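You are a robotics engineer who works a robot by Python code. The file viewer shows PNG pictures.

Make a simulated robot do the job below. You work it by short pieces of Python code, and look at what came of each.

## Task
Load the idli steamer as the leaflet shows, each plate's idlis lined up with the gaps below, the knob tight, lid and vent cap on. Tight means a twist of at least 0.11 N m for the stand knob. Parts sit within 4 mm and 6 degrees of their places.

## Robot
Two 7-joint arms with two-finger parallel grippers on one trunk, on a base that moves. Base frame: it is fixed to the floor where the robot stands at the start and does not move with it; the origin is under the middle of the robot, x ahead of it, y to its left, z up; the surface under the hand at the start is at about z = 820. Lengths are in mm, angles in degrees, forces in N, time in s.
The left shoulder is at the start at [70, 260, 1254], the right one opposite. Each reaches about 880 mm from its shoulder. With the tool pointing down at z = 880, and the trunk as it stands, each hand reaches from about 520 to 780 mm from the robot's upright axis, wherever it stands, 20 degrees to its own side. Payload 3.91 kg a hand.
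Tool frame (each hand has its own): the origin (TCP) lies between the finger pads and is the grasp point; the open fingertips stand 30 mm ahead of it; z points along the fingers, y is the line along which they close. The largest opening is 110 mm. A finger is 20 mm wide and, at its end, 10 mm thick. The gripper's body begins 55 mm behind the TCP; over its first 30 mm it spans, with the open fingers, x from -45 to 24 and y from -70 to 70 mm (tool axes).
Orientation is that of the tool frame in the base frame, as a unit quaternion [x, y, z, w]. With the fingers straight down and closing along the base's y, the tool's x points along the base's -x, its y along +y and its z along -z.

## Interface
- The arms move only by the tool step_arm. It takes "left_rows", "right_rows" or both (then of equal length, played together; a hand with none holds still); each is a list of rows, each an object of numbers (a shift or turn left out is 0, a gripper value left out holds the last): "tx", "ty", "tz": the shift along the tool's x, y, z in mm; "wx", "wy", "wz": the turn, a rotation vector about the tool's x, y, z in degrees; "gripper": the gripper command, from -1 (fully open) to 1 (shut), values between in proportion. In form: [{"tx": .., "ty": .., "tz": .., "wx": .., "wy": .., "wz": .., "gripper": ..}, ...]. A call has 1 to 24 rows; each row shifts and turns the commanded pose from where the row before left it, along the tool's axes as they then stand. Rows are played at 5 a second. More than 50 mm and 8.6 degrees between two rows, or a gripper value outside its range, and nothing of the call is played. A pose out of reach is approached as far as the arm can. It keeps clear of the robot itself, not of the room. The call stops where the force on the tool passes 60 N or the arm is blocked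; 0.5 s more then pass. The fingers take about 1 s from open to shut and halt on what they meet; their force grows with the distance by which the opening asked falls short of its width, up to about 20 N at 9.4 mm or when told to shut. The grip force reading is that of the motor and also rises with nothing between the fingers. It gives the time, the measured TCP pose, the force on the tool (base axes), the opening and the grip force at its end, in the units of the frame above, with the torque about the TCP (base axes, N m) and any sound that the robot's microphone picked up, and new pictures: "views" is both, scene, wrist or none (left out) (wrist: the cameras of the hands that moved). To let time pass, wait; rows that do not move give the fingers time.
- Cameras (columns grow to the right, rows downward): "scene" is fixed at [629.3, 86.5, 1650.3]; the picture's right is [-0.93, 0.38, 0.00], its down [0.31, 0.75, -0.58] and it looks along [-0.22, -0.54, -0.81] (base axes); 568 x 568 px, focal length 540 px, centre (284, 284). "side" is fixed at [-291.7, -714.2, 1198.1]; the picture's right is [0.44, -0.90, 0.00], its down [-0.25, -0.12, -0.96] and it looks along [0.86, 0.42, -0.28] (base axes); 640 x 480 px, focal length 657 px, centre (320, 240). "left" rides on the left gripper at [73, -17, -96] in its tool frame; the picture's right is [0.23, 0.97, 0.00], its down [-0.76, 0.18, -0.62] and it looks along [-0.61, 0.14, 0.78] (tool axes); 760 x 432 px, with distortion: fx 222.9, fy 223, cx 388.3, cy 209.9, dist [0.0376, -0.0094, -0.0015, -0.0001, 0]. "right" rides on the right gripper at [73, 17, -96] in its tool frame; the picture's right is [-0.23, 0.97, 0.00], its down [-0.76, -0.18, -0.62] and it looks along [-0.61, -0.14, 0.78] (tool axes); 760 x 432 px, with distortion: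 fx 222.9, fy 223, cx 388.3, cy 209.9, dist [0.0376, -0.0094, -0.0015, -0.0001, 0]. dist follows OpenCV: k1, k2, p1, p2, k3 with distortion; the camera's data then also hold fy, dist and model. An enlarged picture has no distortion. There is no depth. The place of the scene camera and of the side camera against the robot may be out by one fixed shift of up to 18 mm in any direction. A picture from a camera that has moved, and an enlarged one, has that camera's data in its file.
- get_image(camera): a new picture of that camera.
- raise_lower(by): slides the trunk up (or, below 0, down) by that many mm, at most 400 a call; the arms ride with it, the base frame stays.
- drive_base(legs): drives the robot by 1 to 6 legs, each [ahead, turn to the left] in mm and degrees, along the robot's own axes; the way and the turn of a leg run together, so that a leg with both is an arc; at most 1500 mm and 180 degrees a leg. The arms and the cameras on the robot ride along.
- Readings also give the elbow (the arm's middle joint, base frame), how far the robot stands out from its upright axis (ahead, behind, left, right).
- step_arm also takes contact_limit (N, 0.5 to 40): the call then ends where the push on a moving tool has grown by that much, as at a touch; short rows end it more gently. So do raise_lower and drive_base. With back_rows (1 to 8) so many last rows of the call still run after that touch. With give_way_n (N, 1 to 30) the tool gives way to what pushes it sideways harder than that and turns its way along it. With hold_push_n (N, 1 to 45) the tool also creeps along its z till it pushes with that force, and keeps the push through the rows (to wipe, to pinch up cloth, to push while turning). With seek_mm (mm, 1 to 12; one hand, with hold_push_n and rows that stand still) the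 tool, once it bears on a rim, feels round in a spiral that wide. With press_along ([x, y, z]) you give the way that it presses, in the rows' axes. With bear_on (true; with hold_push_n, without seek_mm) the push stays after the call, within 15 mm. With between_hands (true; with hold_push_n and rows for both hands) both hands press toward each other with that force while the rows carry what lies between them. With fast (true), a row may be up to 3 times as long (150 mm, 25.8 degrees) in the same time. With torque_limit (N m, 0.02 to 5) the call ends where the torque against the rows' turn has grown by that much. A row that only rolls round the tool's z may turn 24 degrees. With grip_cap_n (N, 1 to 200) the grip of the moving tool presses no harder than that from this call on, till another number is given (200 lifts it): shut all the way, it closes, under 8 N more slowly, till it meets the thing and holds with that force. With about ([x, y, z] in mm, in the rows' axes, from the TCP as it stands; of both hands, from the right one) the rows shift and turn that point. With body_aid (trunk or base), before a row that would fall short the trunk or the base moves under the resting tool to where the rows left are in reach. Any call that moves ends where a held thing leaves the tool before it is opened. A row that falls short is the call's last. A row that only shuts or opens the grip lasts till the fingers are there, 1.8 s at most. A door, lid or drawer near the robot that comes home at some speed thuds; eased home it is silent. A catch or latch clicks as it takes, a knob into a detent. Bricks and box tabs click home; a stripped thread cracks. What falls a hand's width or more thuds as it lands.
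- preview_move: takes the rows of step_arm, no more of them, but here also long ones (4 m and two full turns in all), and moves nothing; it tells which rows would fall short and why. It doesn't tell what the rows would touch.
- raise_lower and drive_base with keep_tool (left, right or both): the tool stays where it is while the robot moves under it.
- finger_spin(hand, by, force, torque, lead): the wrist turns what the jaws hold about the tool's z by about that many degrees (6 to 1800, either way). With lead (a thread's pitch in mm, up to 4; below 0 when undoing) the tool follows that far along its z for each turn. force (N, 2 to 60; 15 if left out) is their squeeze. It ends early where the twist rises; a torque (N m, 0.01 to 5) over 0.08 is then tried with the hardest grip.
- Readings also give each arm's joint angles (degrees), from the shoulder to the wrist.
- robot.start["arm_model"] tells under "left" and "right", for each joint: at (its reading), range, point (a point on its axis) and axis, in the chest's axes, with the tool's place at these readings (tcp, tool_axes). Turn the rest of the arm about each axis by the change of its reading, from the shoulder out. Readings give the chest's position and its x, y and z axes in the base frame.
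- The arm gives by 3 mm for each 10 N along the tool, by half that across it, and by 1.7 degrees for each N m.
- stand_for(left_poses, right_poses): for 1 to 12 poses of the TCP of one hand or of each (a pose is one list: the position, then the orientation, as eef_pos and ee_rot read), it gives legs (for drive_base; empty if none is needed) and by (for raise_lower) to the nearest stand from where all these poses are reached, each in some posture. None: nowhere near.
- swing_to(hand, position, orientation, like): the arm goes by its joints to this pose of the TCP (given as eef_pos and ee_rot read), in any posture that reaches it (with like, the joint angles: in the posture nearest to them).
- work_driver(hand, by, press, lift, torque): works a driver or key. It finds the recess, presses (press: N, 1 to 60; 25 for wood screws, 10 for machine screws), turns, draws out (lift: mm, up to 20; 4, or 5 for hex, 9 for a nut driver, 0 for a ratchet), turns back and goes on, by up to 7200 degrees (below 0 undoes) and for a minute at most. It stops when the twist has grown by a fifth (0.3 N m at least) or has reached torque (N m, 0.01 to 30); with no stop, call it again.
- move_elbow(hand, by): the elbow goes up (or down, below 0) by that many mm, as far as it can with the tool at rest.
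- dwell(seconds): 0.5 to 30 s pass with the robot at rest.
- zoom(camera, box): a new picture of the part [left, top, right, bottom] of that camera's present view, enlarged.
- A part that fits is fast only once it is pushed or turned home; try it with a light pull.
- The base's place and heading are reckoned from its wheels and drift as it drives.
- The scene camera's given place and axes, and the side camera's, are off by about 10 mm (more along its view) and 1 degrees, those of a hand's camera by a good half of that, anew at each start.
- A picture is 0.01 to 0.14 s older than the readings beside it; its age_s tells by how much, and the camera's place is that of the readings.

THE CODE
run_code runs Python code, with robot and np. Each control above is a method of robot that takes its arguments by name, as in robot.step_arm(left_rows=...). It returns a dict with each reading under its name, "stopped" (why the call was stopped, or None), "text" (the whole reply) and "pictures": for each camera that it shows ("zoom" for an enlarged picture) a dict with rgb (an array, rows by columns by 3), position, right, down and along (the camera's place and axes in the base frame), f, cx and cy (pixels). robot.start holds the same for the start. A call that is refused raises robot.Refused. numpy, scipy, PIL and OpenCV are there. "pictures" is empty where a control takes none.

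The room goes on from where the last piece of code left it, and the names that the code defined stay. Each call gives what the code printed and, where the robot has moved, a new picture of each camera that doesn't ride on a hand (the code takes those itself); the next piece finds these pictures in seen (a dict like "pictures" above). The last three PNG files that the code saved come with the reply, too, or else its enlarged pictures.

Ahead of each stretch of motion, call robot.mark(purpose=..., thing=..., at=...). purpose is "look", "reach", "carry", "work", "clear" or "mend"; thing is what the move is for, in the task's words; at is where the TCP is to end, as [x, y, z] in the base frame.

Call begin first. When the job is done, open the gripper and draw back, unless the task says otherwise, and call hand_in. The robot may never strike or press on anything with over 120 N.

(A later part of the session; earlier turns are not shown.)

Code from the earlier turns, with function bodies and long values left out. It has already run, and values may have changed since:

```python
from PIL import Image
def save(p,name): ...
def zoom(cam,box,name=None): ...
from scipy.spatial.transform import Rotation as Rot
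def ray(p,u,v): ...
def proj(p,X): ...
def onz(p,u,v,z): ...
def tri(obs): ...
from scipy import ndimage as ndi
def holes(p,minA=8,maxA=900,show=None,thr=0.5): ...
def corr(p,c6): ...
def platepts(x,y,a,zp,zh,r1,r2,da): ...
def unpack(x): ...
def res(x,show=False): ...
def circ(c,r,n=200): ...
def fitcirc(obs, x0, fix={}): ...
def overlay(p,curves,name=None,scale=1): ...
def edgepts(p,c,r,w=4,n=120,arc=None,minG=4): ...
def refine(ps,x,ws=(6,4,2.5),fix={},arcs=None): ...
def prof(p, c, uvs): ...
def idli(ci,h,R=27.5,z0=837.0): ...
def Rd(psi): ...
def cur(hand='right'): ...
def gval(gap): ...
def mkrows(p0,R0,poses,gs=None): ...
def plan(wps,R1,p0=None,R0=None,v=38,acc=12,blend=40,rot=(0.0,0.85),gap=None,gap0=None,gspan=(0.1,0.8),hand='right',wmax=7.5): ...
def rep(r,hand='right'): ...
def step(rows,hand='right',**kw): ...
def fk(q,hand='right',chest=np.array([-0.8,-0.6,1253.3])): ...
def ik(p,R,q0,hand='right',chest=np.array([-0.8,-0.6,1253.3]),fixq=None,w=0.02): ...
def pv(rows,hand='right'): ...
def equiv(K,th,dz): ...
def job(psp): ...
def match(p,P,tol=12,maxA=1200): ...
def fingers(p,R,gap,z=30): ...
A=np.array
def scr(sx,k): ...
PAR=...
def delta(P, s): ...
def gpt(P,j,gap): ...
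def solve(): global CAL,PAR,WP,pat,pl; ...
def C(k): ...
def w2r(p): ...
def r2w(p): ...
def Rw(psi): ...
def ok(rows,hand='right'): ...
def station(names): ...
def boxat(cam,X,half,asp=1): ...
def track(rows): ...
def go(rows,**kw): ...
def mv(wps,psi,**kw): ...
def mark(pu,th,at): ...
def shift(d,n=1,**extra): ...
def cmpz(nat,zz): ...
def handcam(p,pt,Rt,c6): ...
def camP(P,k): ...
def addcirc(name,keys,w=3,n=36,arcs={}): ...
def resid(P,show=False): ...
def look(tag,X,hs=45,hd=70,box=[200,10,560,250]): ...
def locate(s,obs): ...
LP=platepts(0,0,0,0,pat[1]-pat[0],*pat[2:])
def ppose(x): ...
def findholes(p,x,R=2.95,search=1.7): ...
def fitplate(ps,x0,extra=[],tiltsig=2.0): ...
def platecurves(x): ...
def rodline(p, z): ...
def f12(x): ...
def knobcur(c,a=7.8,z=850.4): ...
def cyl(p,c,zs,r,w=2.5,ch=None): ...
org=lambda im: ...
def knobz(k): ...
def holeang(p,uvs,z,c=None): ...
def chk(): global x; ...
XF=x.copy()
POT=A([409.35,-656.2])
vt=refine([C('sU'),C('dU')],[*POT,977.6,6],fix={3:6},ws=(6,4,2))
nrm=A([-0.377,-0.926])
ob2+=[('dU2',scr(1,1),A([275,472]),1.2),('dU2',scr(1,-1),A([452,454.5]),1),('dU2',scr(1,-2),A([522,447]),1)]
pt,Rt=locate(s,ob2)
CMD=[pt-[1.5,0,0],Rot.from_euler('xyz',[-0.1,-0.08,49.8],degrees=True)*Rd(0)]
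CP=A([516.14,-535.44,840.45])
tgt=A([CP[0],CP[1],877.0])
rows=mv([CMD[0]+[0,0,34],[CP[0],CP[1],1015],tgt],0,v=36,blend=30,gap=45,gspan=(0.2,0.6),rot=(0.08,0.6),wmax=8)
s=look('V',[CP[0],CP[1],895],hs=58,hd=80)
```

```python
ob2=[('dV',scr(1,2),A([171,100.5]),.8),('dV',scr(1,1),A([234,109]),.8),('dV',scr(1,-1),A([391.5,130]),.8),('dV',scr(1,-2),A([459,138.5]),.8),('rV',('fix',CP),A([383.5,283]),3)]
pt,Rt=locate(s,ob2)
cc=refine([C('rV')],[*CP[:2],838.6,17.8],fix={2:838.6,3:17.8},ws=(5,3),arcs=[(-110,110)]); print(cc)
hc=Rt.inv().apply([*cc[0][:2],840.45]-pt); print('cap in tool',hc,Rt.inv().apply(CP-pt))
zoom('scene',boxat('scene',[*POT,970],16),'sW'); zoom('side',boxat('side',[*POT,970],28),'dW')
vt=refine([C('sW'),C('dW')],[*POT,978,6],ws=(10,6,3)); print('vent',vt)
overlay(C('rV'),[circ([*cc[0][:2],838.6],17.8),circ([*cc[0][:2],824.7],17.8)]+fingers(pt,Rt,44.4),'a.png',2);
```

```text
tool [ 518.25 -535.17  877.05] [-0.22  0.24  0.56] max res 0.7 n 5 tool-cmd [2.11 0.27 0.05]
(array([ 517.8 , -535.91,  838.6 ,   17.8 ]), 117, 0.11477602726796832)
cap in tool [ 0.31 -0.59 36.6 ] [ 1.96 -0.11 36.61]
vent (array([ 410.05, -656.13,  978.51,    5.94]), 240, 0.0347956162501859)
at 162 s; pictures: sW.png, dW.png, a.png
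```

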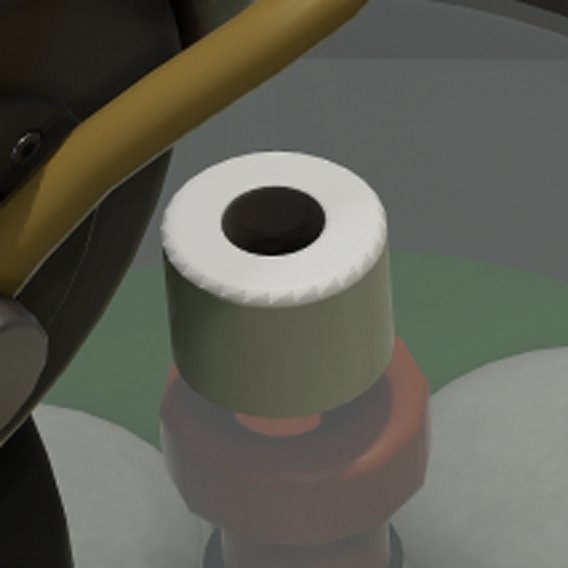

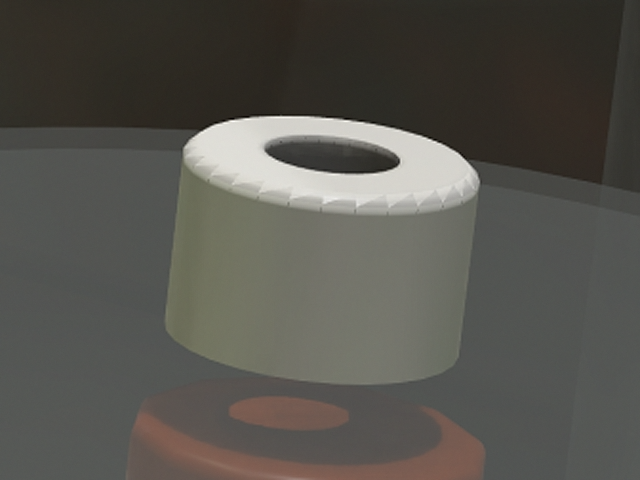

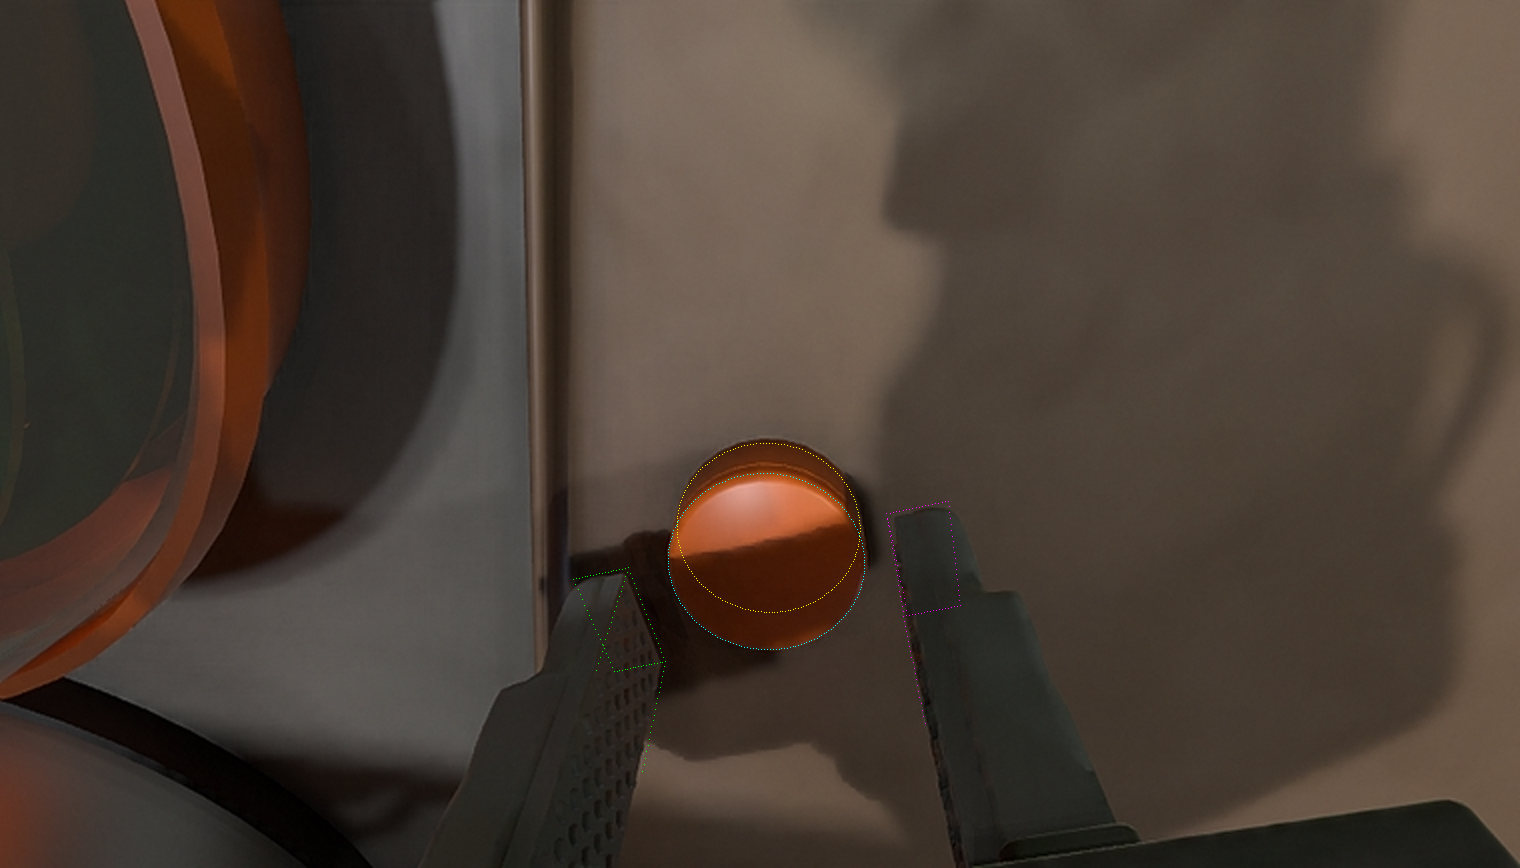

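```python
VT=vt[0][:3].copy()
CMD=[pt.copy(),Rot.from_euler('xyz',[-0.2,0.15,0.5],degrees=True)*Rd(0)]
r=go([dict(tx=.7,ty=-.4,tz=9,gripper=gval(41)),dict(tx=.2,ty=-.1,tz=7),dict(tz=2),dict(gripper=1)])
assert 32<r['right_finger_gap']<38
here=CMD[0].copy()
mark('carry','vent cap',[*VT[:2],1001])
T=VT[:2]-[0.5,0]
rows=mv([[here[0],here[1],1033],[*T,1033],[*T,1017.5]],0.5,v=34,acc=10,blend=30); print(len(rows))
r=go(rows)
s=look('X',[*VT[:2],990],hs=22,hd=36)
```

```text
t 163.9 pos [ 510.8 -540.8  857.2] rpy [-0.12  0.34 -0.46] gap 35.0 grip 19.8 F [0.3, 0.2, -0.5] T [0.01, -0.05, -0.04] stop None
   q [26.1, 106.7, -59.1, 97.2, -56.9, 11.1, 113.8] elbow [306.3, -550.4, 1244.9] chest [-0.2, -0.7, 1162.3] []
   cmd [ 517.31 -535.74  859.05] read-cmd [-1.47  0.3  -1.85]
13
t 167.1 pos [ 402.2 -660.8 1016.8] rpy [ 0.23 -0.11 -0.34] gap 35.0 grip 20.0 F [0.1, 0.0, 0.2] T [-0.02, -0.03, 0.01] stop None
   q [35.7, 129.4, -69.2, 90.2, -63.5, 31.2, 89.7] elbow [195.5, -536.8, 1344.5] chest [-0.3, -0.8, 1162.4] []
   cmd [ 409.55 -656.13 1017.5 ] read-cmd [-1.37 -0.15 -0.7 ]
at 167 s; pictures: scene, side, rX.png, dX.png, sX.png
```

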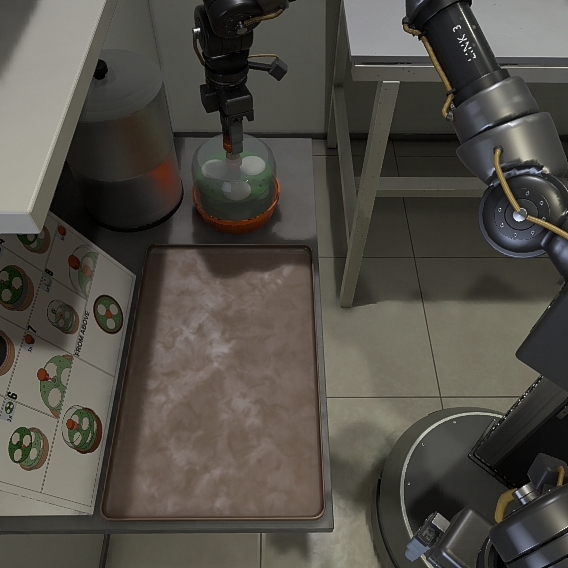

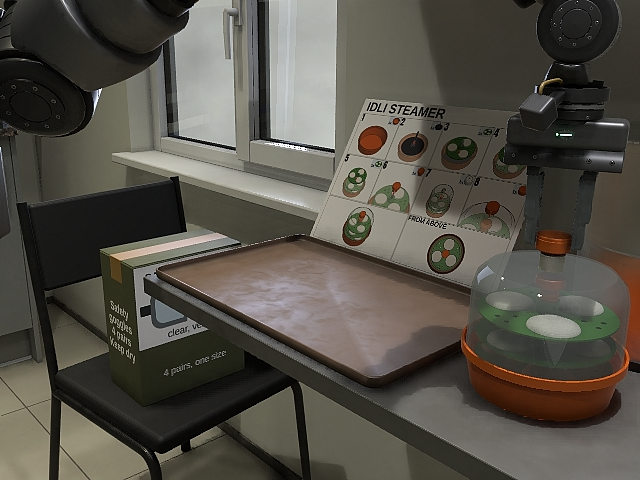

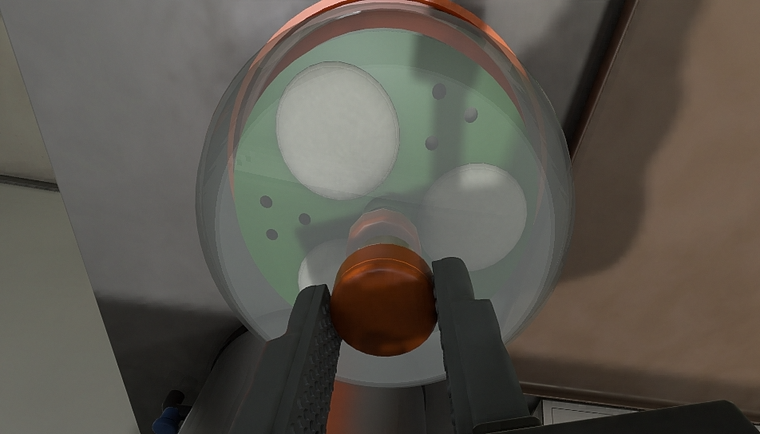

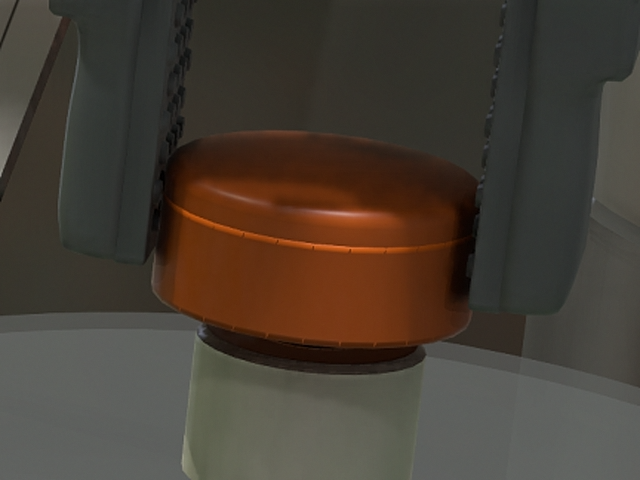

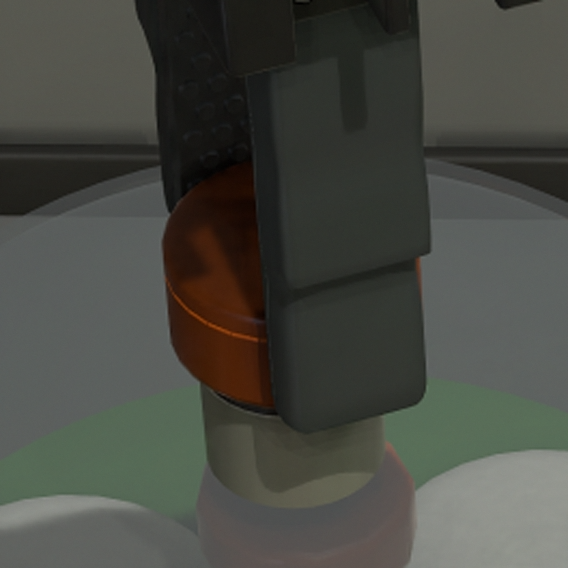

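```python
t1,o1=cyl(C('dX'),VT,[984,985,986,987],17.8,w=3); t2,o2=cyl(C('sX'),VT,[987,989,991,992],17.8,w=3,ch=org); print(o1.T,o2.T,sep='\n')
print(prof(C('sX'),VT,[(166,280),(169,325),(420,265),(422,295)]),prof(C('dX'),VT,[(152,280),(470,320)]))
cb=refine([C('dX'),C('sX')],[*VT[:2],983,17.8],fix={3:17.75},ws=(8,5,3),arcs=[(105,265),(0,65)]); print(cb)
dc=np.linalg.solve(A([t1,t2]),[np.median(o1[:,0]),np.median(o2[:,0])]); print(dc)
cv=[circ([*(VT[:2]+dc),cb[0][2]],17.8),circ([*(VT[:2]+dc),cb[0][2]+11],17.8),circ(VT-[0,0,1],13)]
Image.fromarray(np.hstack([overlay(C('dX'),cv),overlay(C('sX'),cv)[60:540]])).save('a.png')
```

```text
[[ 0.82  0.84  0.7   1.34]
 [35.48 35.52 35.16 36.52]]
[[-1.34 -1.34 -1.28 -1.24]
 [35.16 34.92 34.96 34.96]]
[(-16.2, 992.1), (-16.4, 984.2), (19.3, 992.1), (19.4, 986.8)] [(-18.5, 983.0), (17.3, 982.2)]
(array([ 408.67, -655.92,  982.71,   17.75]), 208, 0.09993094018575377)
[-1.15  0.73]
at 167 s; pictures: a.png
```

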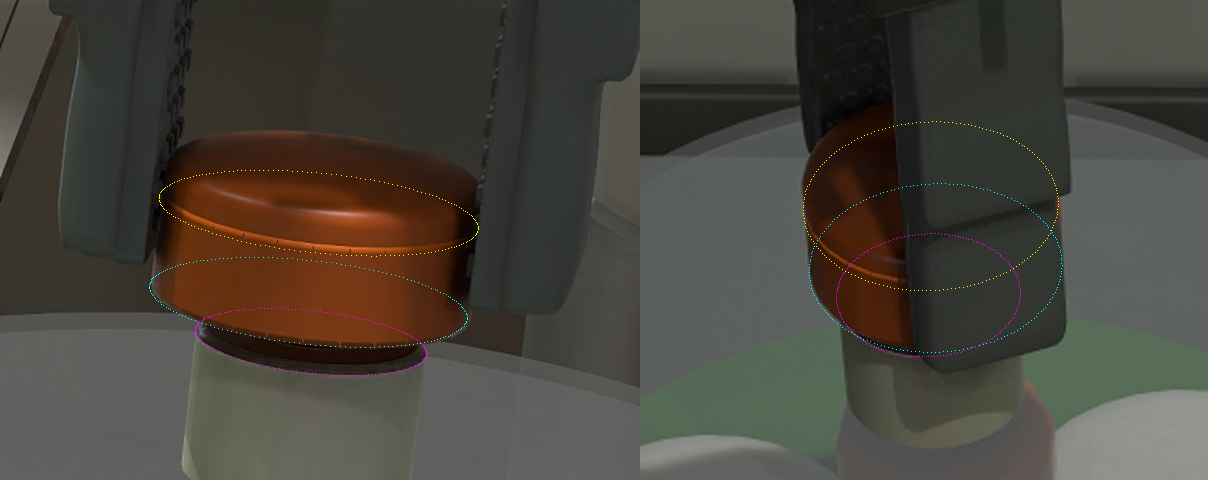

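```python
rows=shift([1.25,-0.55,-1.8])+shift([0,0,-20],10)
r=go(rows,contact_limit=6)
s=look('Y',[*VT[:2],975],hs=22,hd=36)
zs=np.arange(955,990,.05); p=C('dY'); n=VT[:2]-p['position'][:2]; n/=np.linalg.norm(n)
def capfoot(p):
    uv=proj(p,np.stack([VT[0]-n[0]*17.75+0*zs,VT[1]-n[1]*17.75+0*zs,zs],1))-.5
    v=ndi.map_coordinates(org(ndi.gaussian_filter(p['rgb'].astype(float),(1,1,0))),[uv[:,1],uv[:,0]],order=1)
    return zs[np.argmax(v>45)]
print('cap foot',capfoot(C('dY')),'before',capfoot(C('dX')))
```

```text
t 169.8 pos [ 403.7 -661.6  999.2] rpy [ 0.11 -0.11 -0.34] gap 35.0 grip 20.3 F [0.8, 0.2, 0.9] T [0.0, 0.01, 0.01] stop stopped in row 11 (right hand): the force on the tool changed by as much as was asked; the commanded pose now lies on the row's line, as far along as the tool got
   q [37.1, 128.0, -71.1, 90.3, -62.4, 29.5, 90.3] elbow [198.5, -543.8, 1337.4] chest [-0.4, -0.4, 1162.3] []
   cmd [ 409.69 -657.07  999.2 ] read-cmd [0. 0. 0.]
cap foot 966.1499999999899 before 980.299999999977
at 170 s; pictures: scene, side, rY.png, dY.png, sY.png
```

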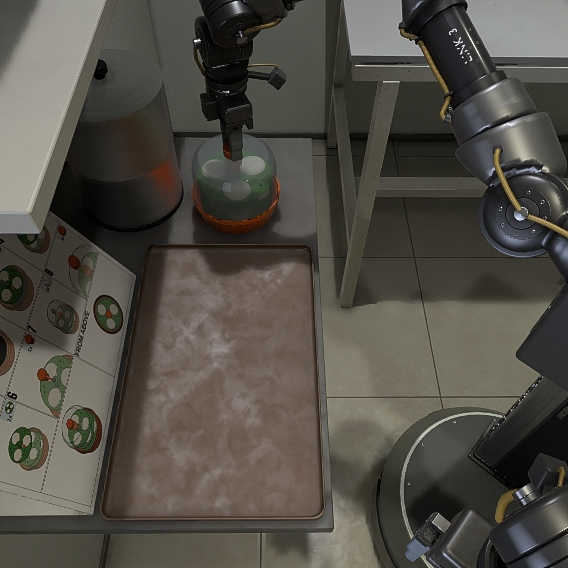

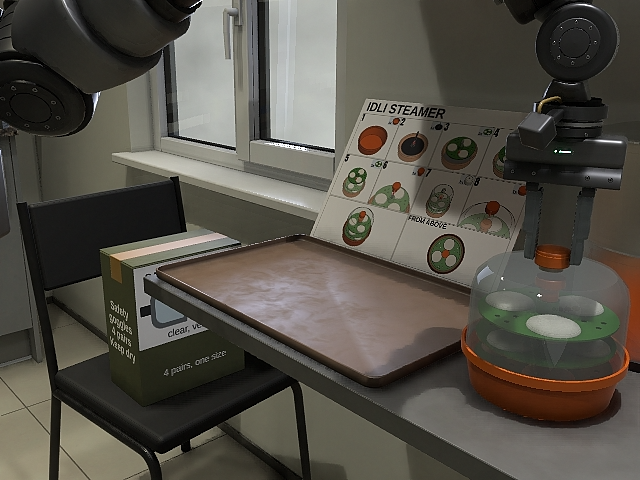

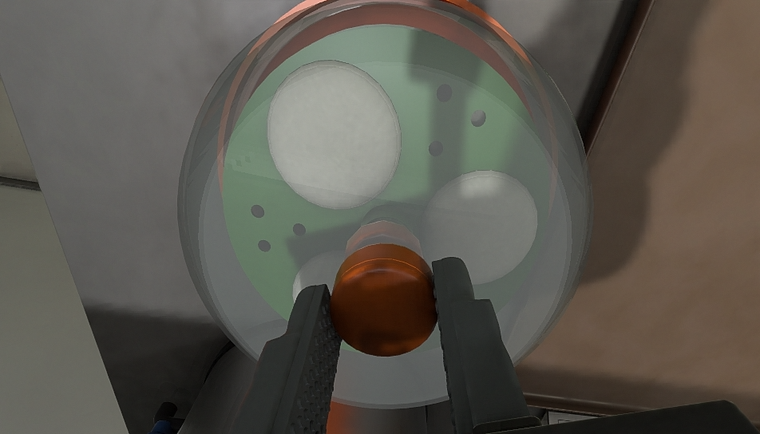

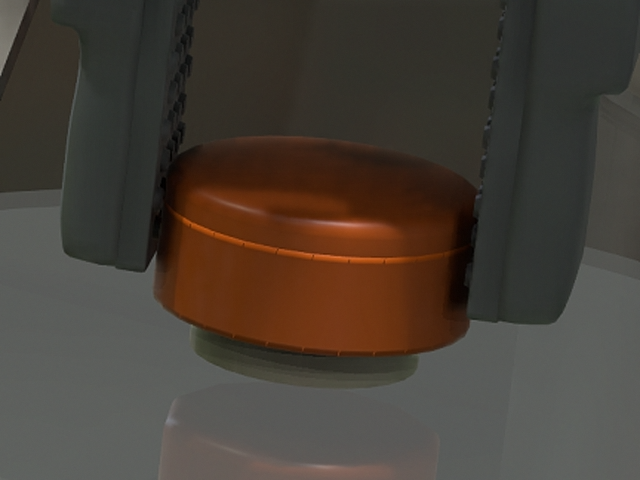

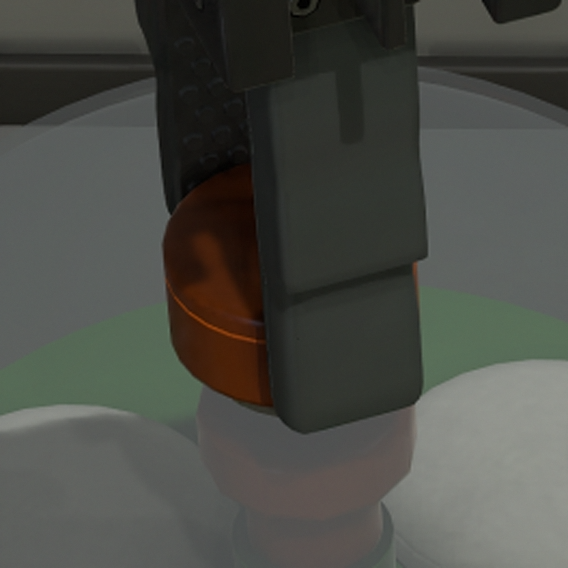

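```python
mark('work','vent cap',[*VT[:2],1000])
r=go([dict() for _ in range(4)],hold_push_n=16)
print([l for l in r['text'].split('\n') if not l.startswith(('left','right','chest'))])
zoom('side',boxat('side',[*VT[:2],975],36),'dY2'); print('cap foot',capfoot(C('dY2')))
```

```text
t 170.7 pos [ 403.7 -661.2  998.8] rpy [-0.23 -0.34 -0.46] gap 35.0 grip 19.9 F [0.9, -2.2, 14.6] T [-0.09, 0.03, -0.01] stop None
   q [37.3, 127.9, -71.3, 90.5, -62.2, 28.9, 90.6] elbow [196.2, -543.0, 1336.5] chest [-1.2, 2.4, 1163.2] [('left_mean force', [-0.18, -0.01, 0.02]), ('right_mean force', [0.49, -1.79, 10.6])]
   cmd [ 409.69 -657.07  999.2 ] read-cmd [-0.   0.4 -0.4]
['clock: 170.7', 'trunk travel left (down, up): [-672.0, 268.0]', 'robot x, y, heading: [1.1, 1.7, 24.8]', 'stands out: [501.0, 284.0, 332.0, 829.0]', 'heard: snap']
cap foot 965.94999999999
at 171 s; pictures: scene, side, dY2.png
```

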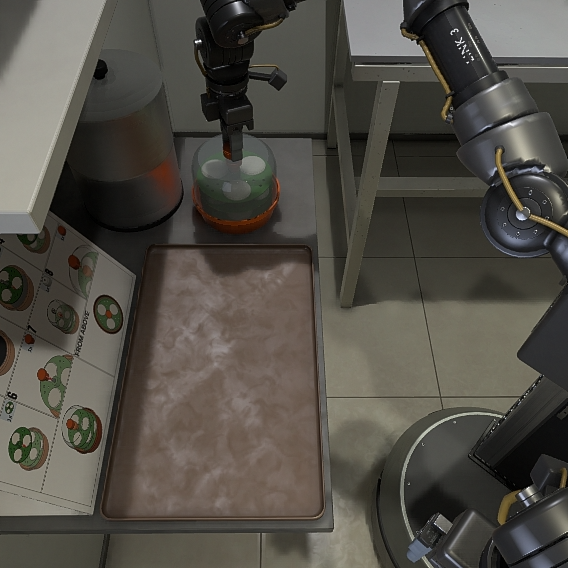

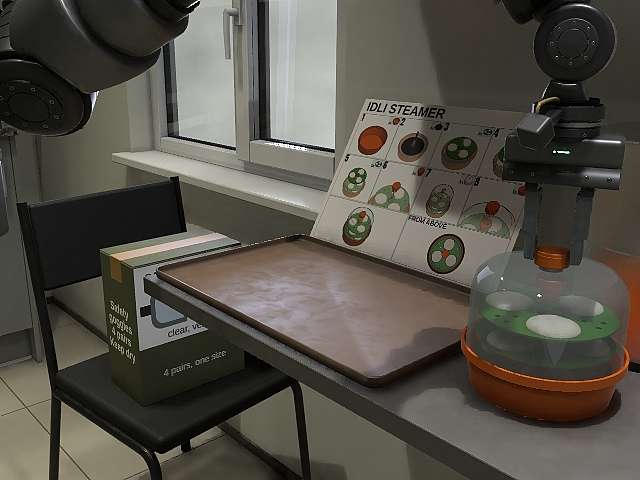

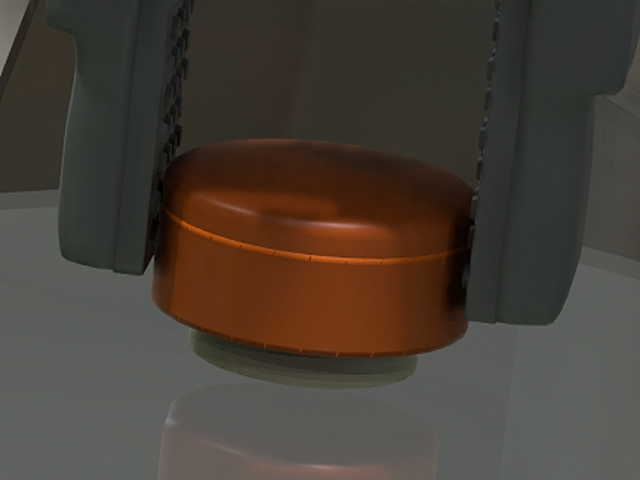

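```python
r=go([dict() for _ in range(5)],hold_push_n=28)
print('heard:',r.get('heard'))
zoom('side',boxat('side',[*VT[:2],975],36),'dY3'); print('cap foot',capfoot(C('dY3')))
```

```text
t 171.9 pos [ 403.5 -659.7  997. ] rpy [-0.46 -0.57 -0.46] gap 35.0 grip 19.8 F [1.1, -3.4, 24.3] T [-0.1, -0.02, 0.0] stop None
   q [37.8, 127.8, -71.7, 90.6, -61.8, 28.4, 90.8] elbow [195.3, -543.6, 1333.9] chest [-1.4, 2.1, 1162.2] [('left_mean force', [0.13, -0.22, -0.32]), ('right_mean force', [1.16, -3.24, 22.84])]
   cmd [ 409.69 -657.07  999.2 ] read-cmd [-0.21  1.9  -2.2 ]
heard: None
cap foot 965.8999999999901
at 172 s; pictures: scene, side, dY3.png
```

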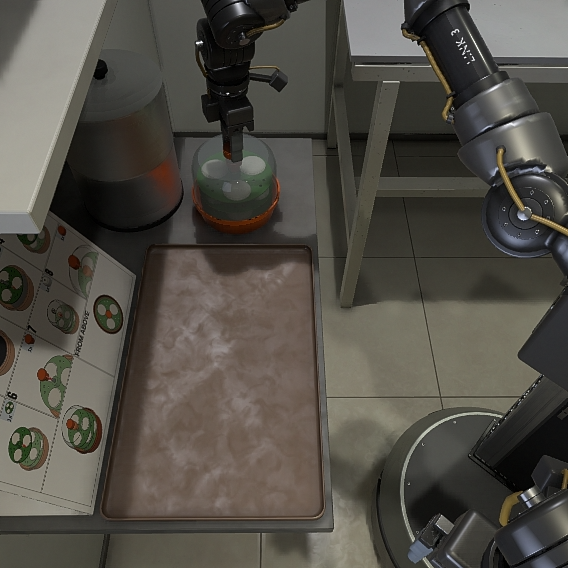

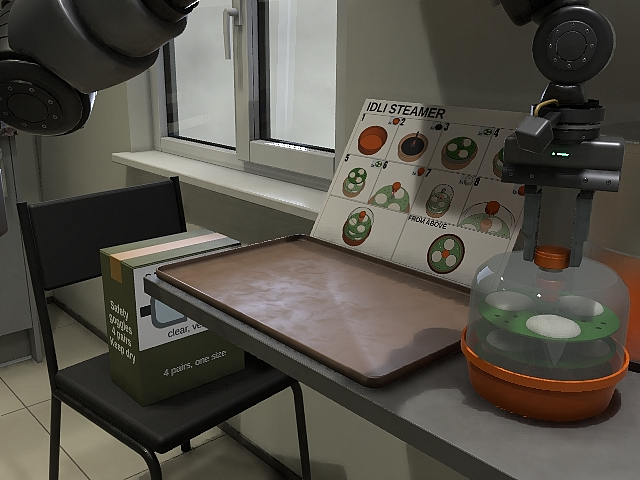

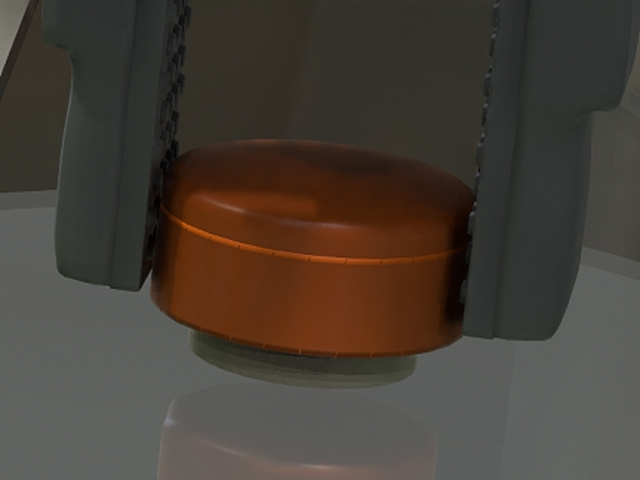

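```python
fin=A([325,-610,1100.])
mark('clear','vent cap',fin)
r=go([dict(tz=-8.5),dict(gripper=gval(52))]); print('heard:',r.get('heard'))
CMD=[r2w(cur()[0]),Rot.from_euler('z',PAR['B'][2],degrees=True)*cur()[1]]
rows=mv([CMD[0]+[0,0,65],fin],0,v=36,blend=35,gap=110,gspan=(0.15,0.9))
r=go(rows); print('heard:',r.get('heard'))
zoom('scene',boxat('scene',[*POT,915],62),'sZ'); zoom('side',boxat('side',[*POT,908],125),'dZ')
print('pot',refine([C('sZ'),C('dZ')],PAR['ci_rim'],ws=(2,1.5),arcs=[(-5,150),(105,265)]))
print('cap',refine([C('sZ'),C('dZ')],[*VT[:2],966,17.75],fix={3:17.75},ws=(4,2),arcs=[(0,150),(105,265)]))
cv=[ppose([*XF[:2],z,0,0,a])(np.vstack([circ(l,2.95,24) for l in LP[1:]])) for z,a in [(911.6,XF[5]),(883.7,XF[5]+60)]]
overlay(C('dZ'),cv,'a.png',2);
```

```text
t 172.8 pos [ 403.9 -661.   994.2] rpy [ 0.23 -0.34 -0.  ] gap 52.0 grip 0.0 F [0.1, -0.2, 0.6] T [0.0, -0.02, -0.01] stop None
   q [37.8, 127.7, -71.9, 90.7, -61.9, 28.9, 90.2] elbow [195.3, -543.6, 1333.9] chest [0.2, 1.0, 1162.2] []
   cmd [ 409.67 -657.09 1007.7 ] read-cmd [  0.21   0.62 -13.5 ]
heard: None
t 174.8 pos [ 319.7 -612.5 1099.7] rpy [-0.    0.46 -0.34] gap 110.0 grip 0.0 F [0.3, 0.3, 0.4] T [-0.03, -0.04, -0.02] stop None
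   q [39.7, 146.5, -65.2, 105.7, -69.7, 35.8, 90.2] elbow [106.6, -494.4, 1401.6] chest [0.1, 0.5, 1162.3] []
   cmd [ 325. -610. 1100.] read-cmd [ 0.31  1.37 -0.3 ]
heard: None
pot (array([ 409.27, -656.1 ,  873.89,   87.22]), 200, 0.09957474165950941)
cap (array([ 410.3 , -656.34,  967.13,   17.75]), 187, 0.0915298142475578)
at 175 s; pictures: scene, side, sZ.png, dZ.png, a.png
```

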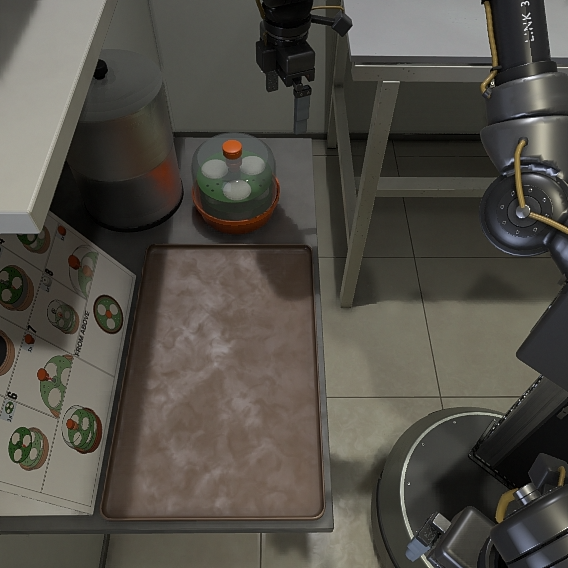

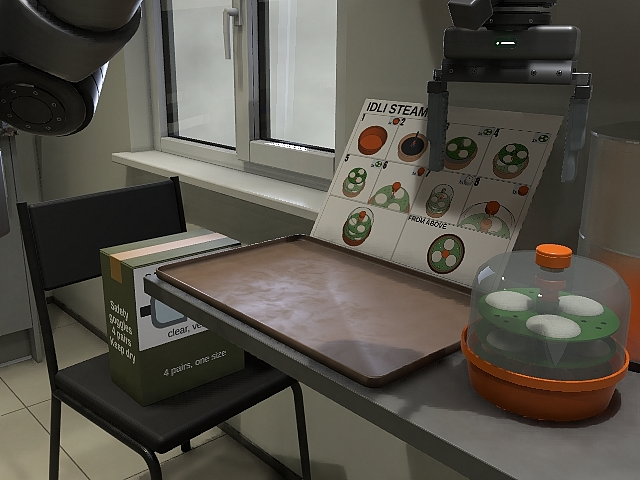

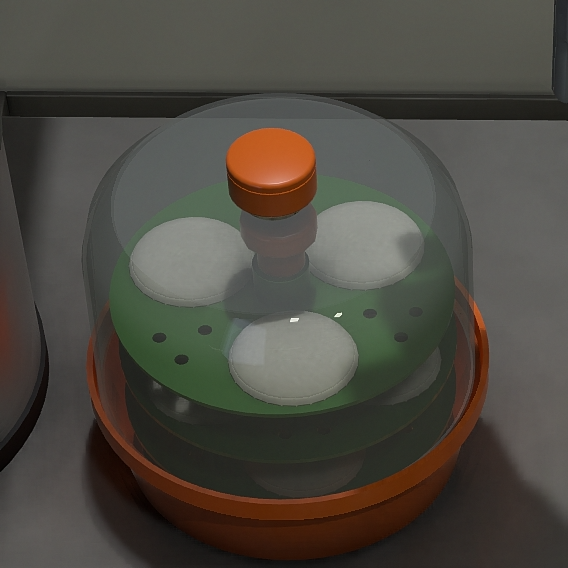

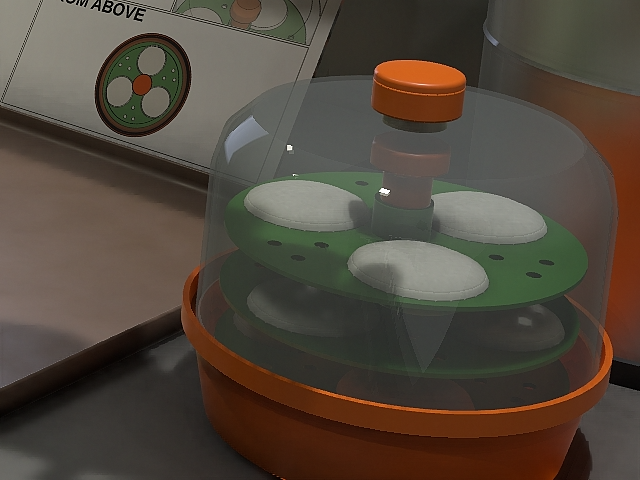

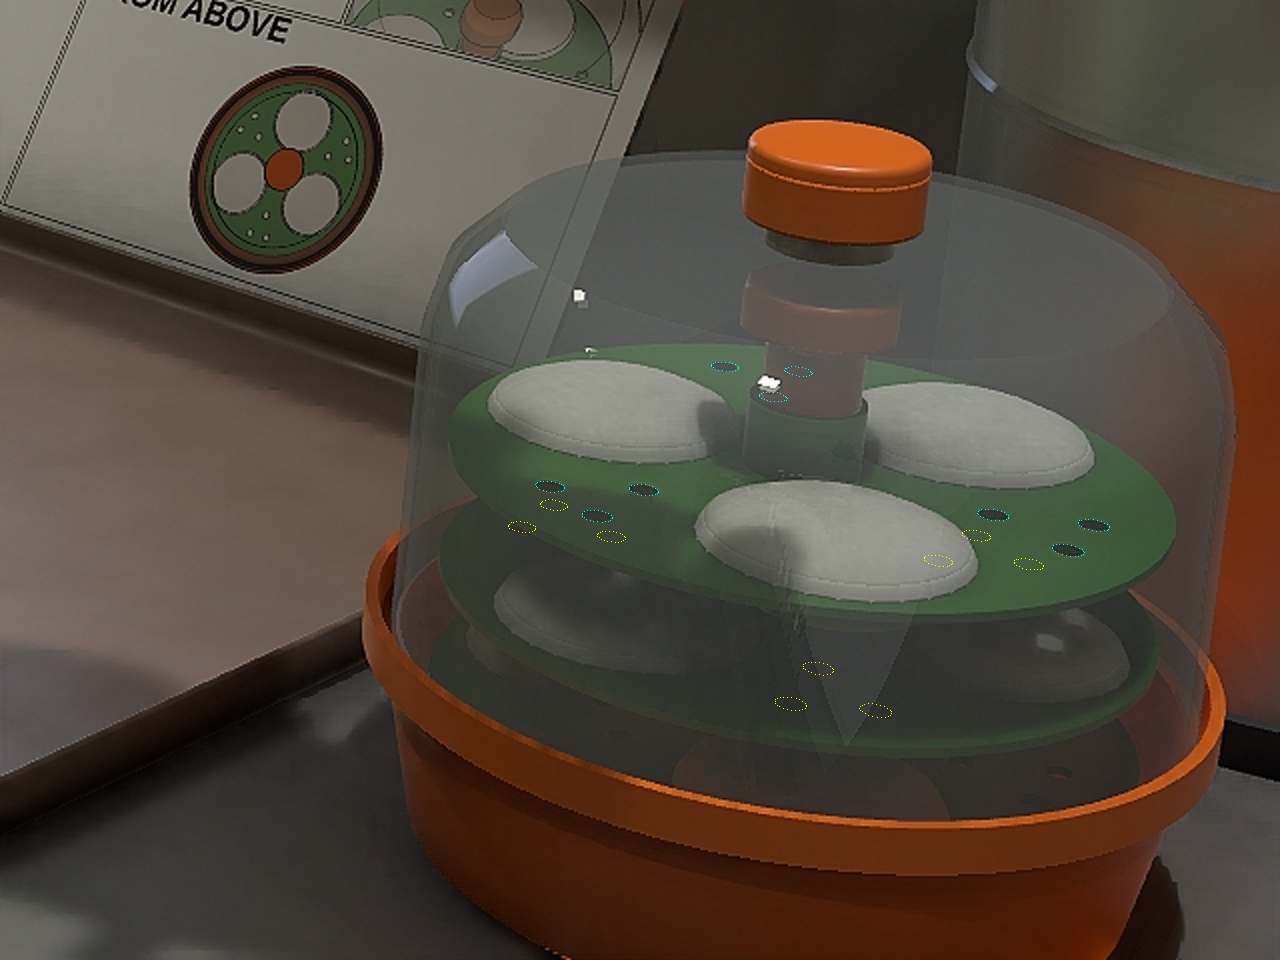

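```python
zoom('side',boxat('side',[*VT[:2],975],36),'dY4'); print('cap foot',capfoot(C('dY4')))
```

```text
cap foot 966.5499999999895
at 175 s; pictures: dY4.png
```

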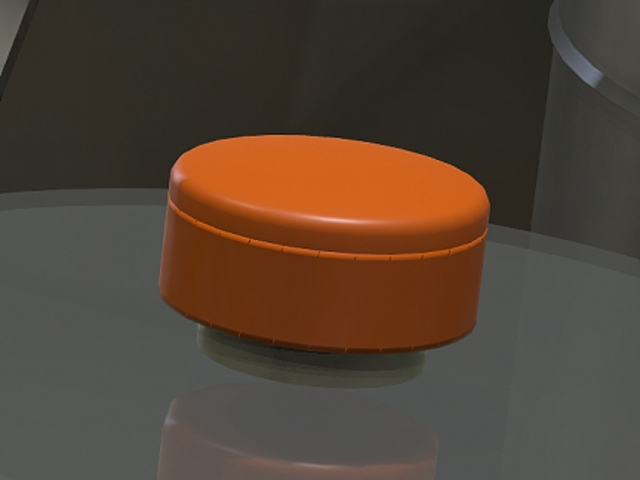

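Request:
hand_in()

```text
Handed in.
```

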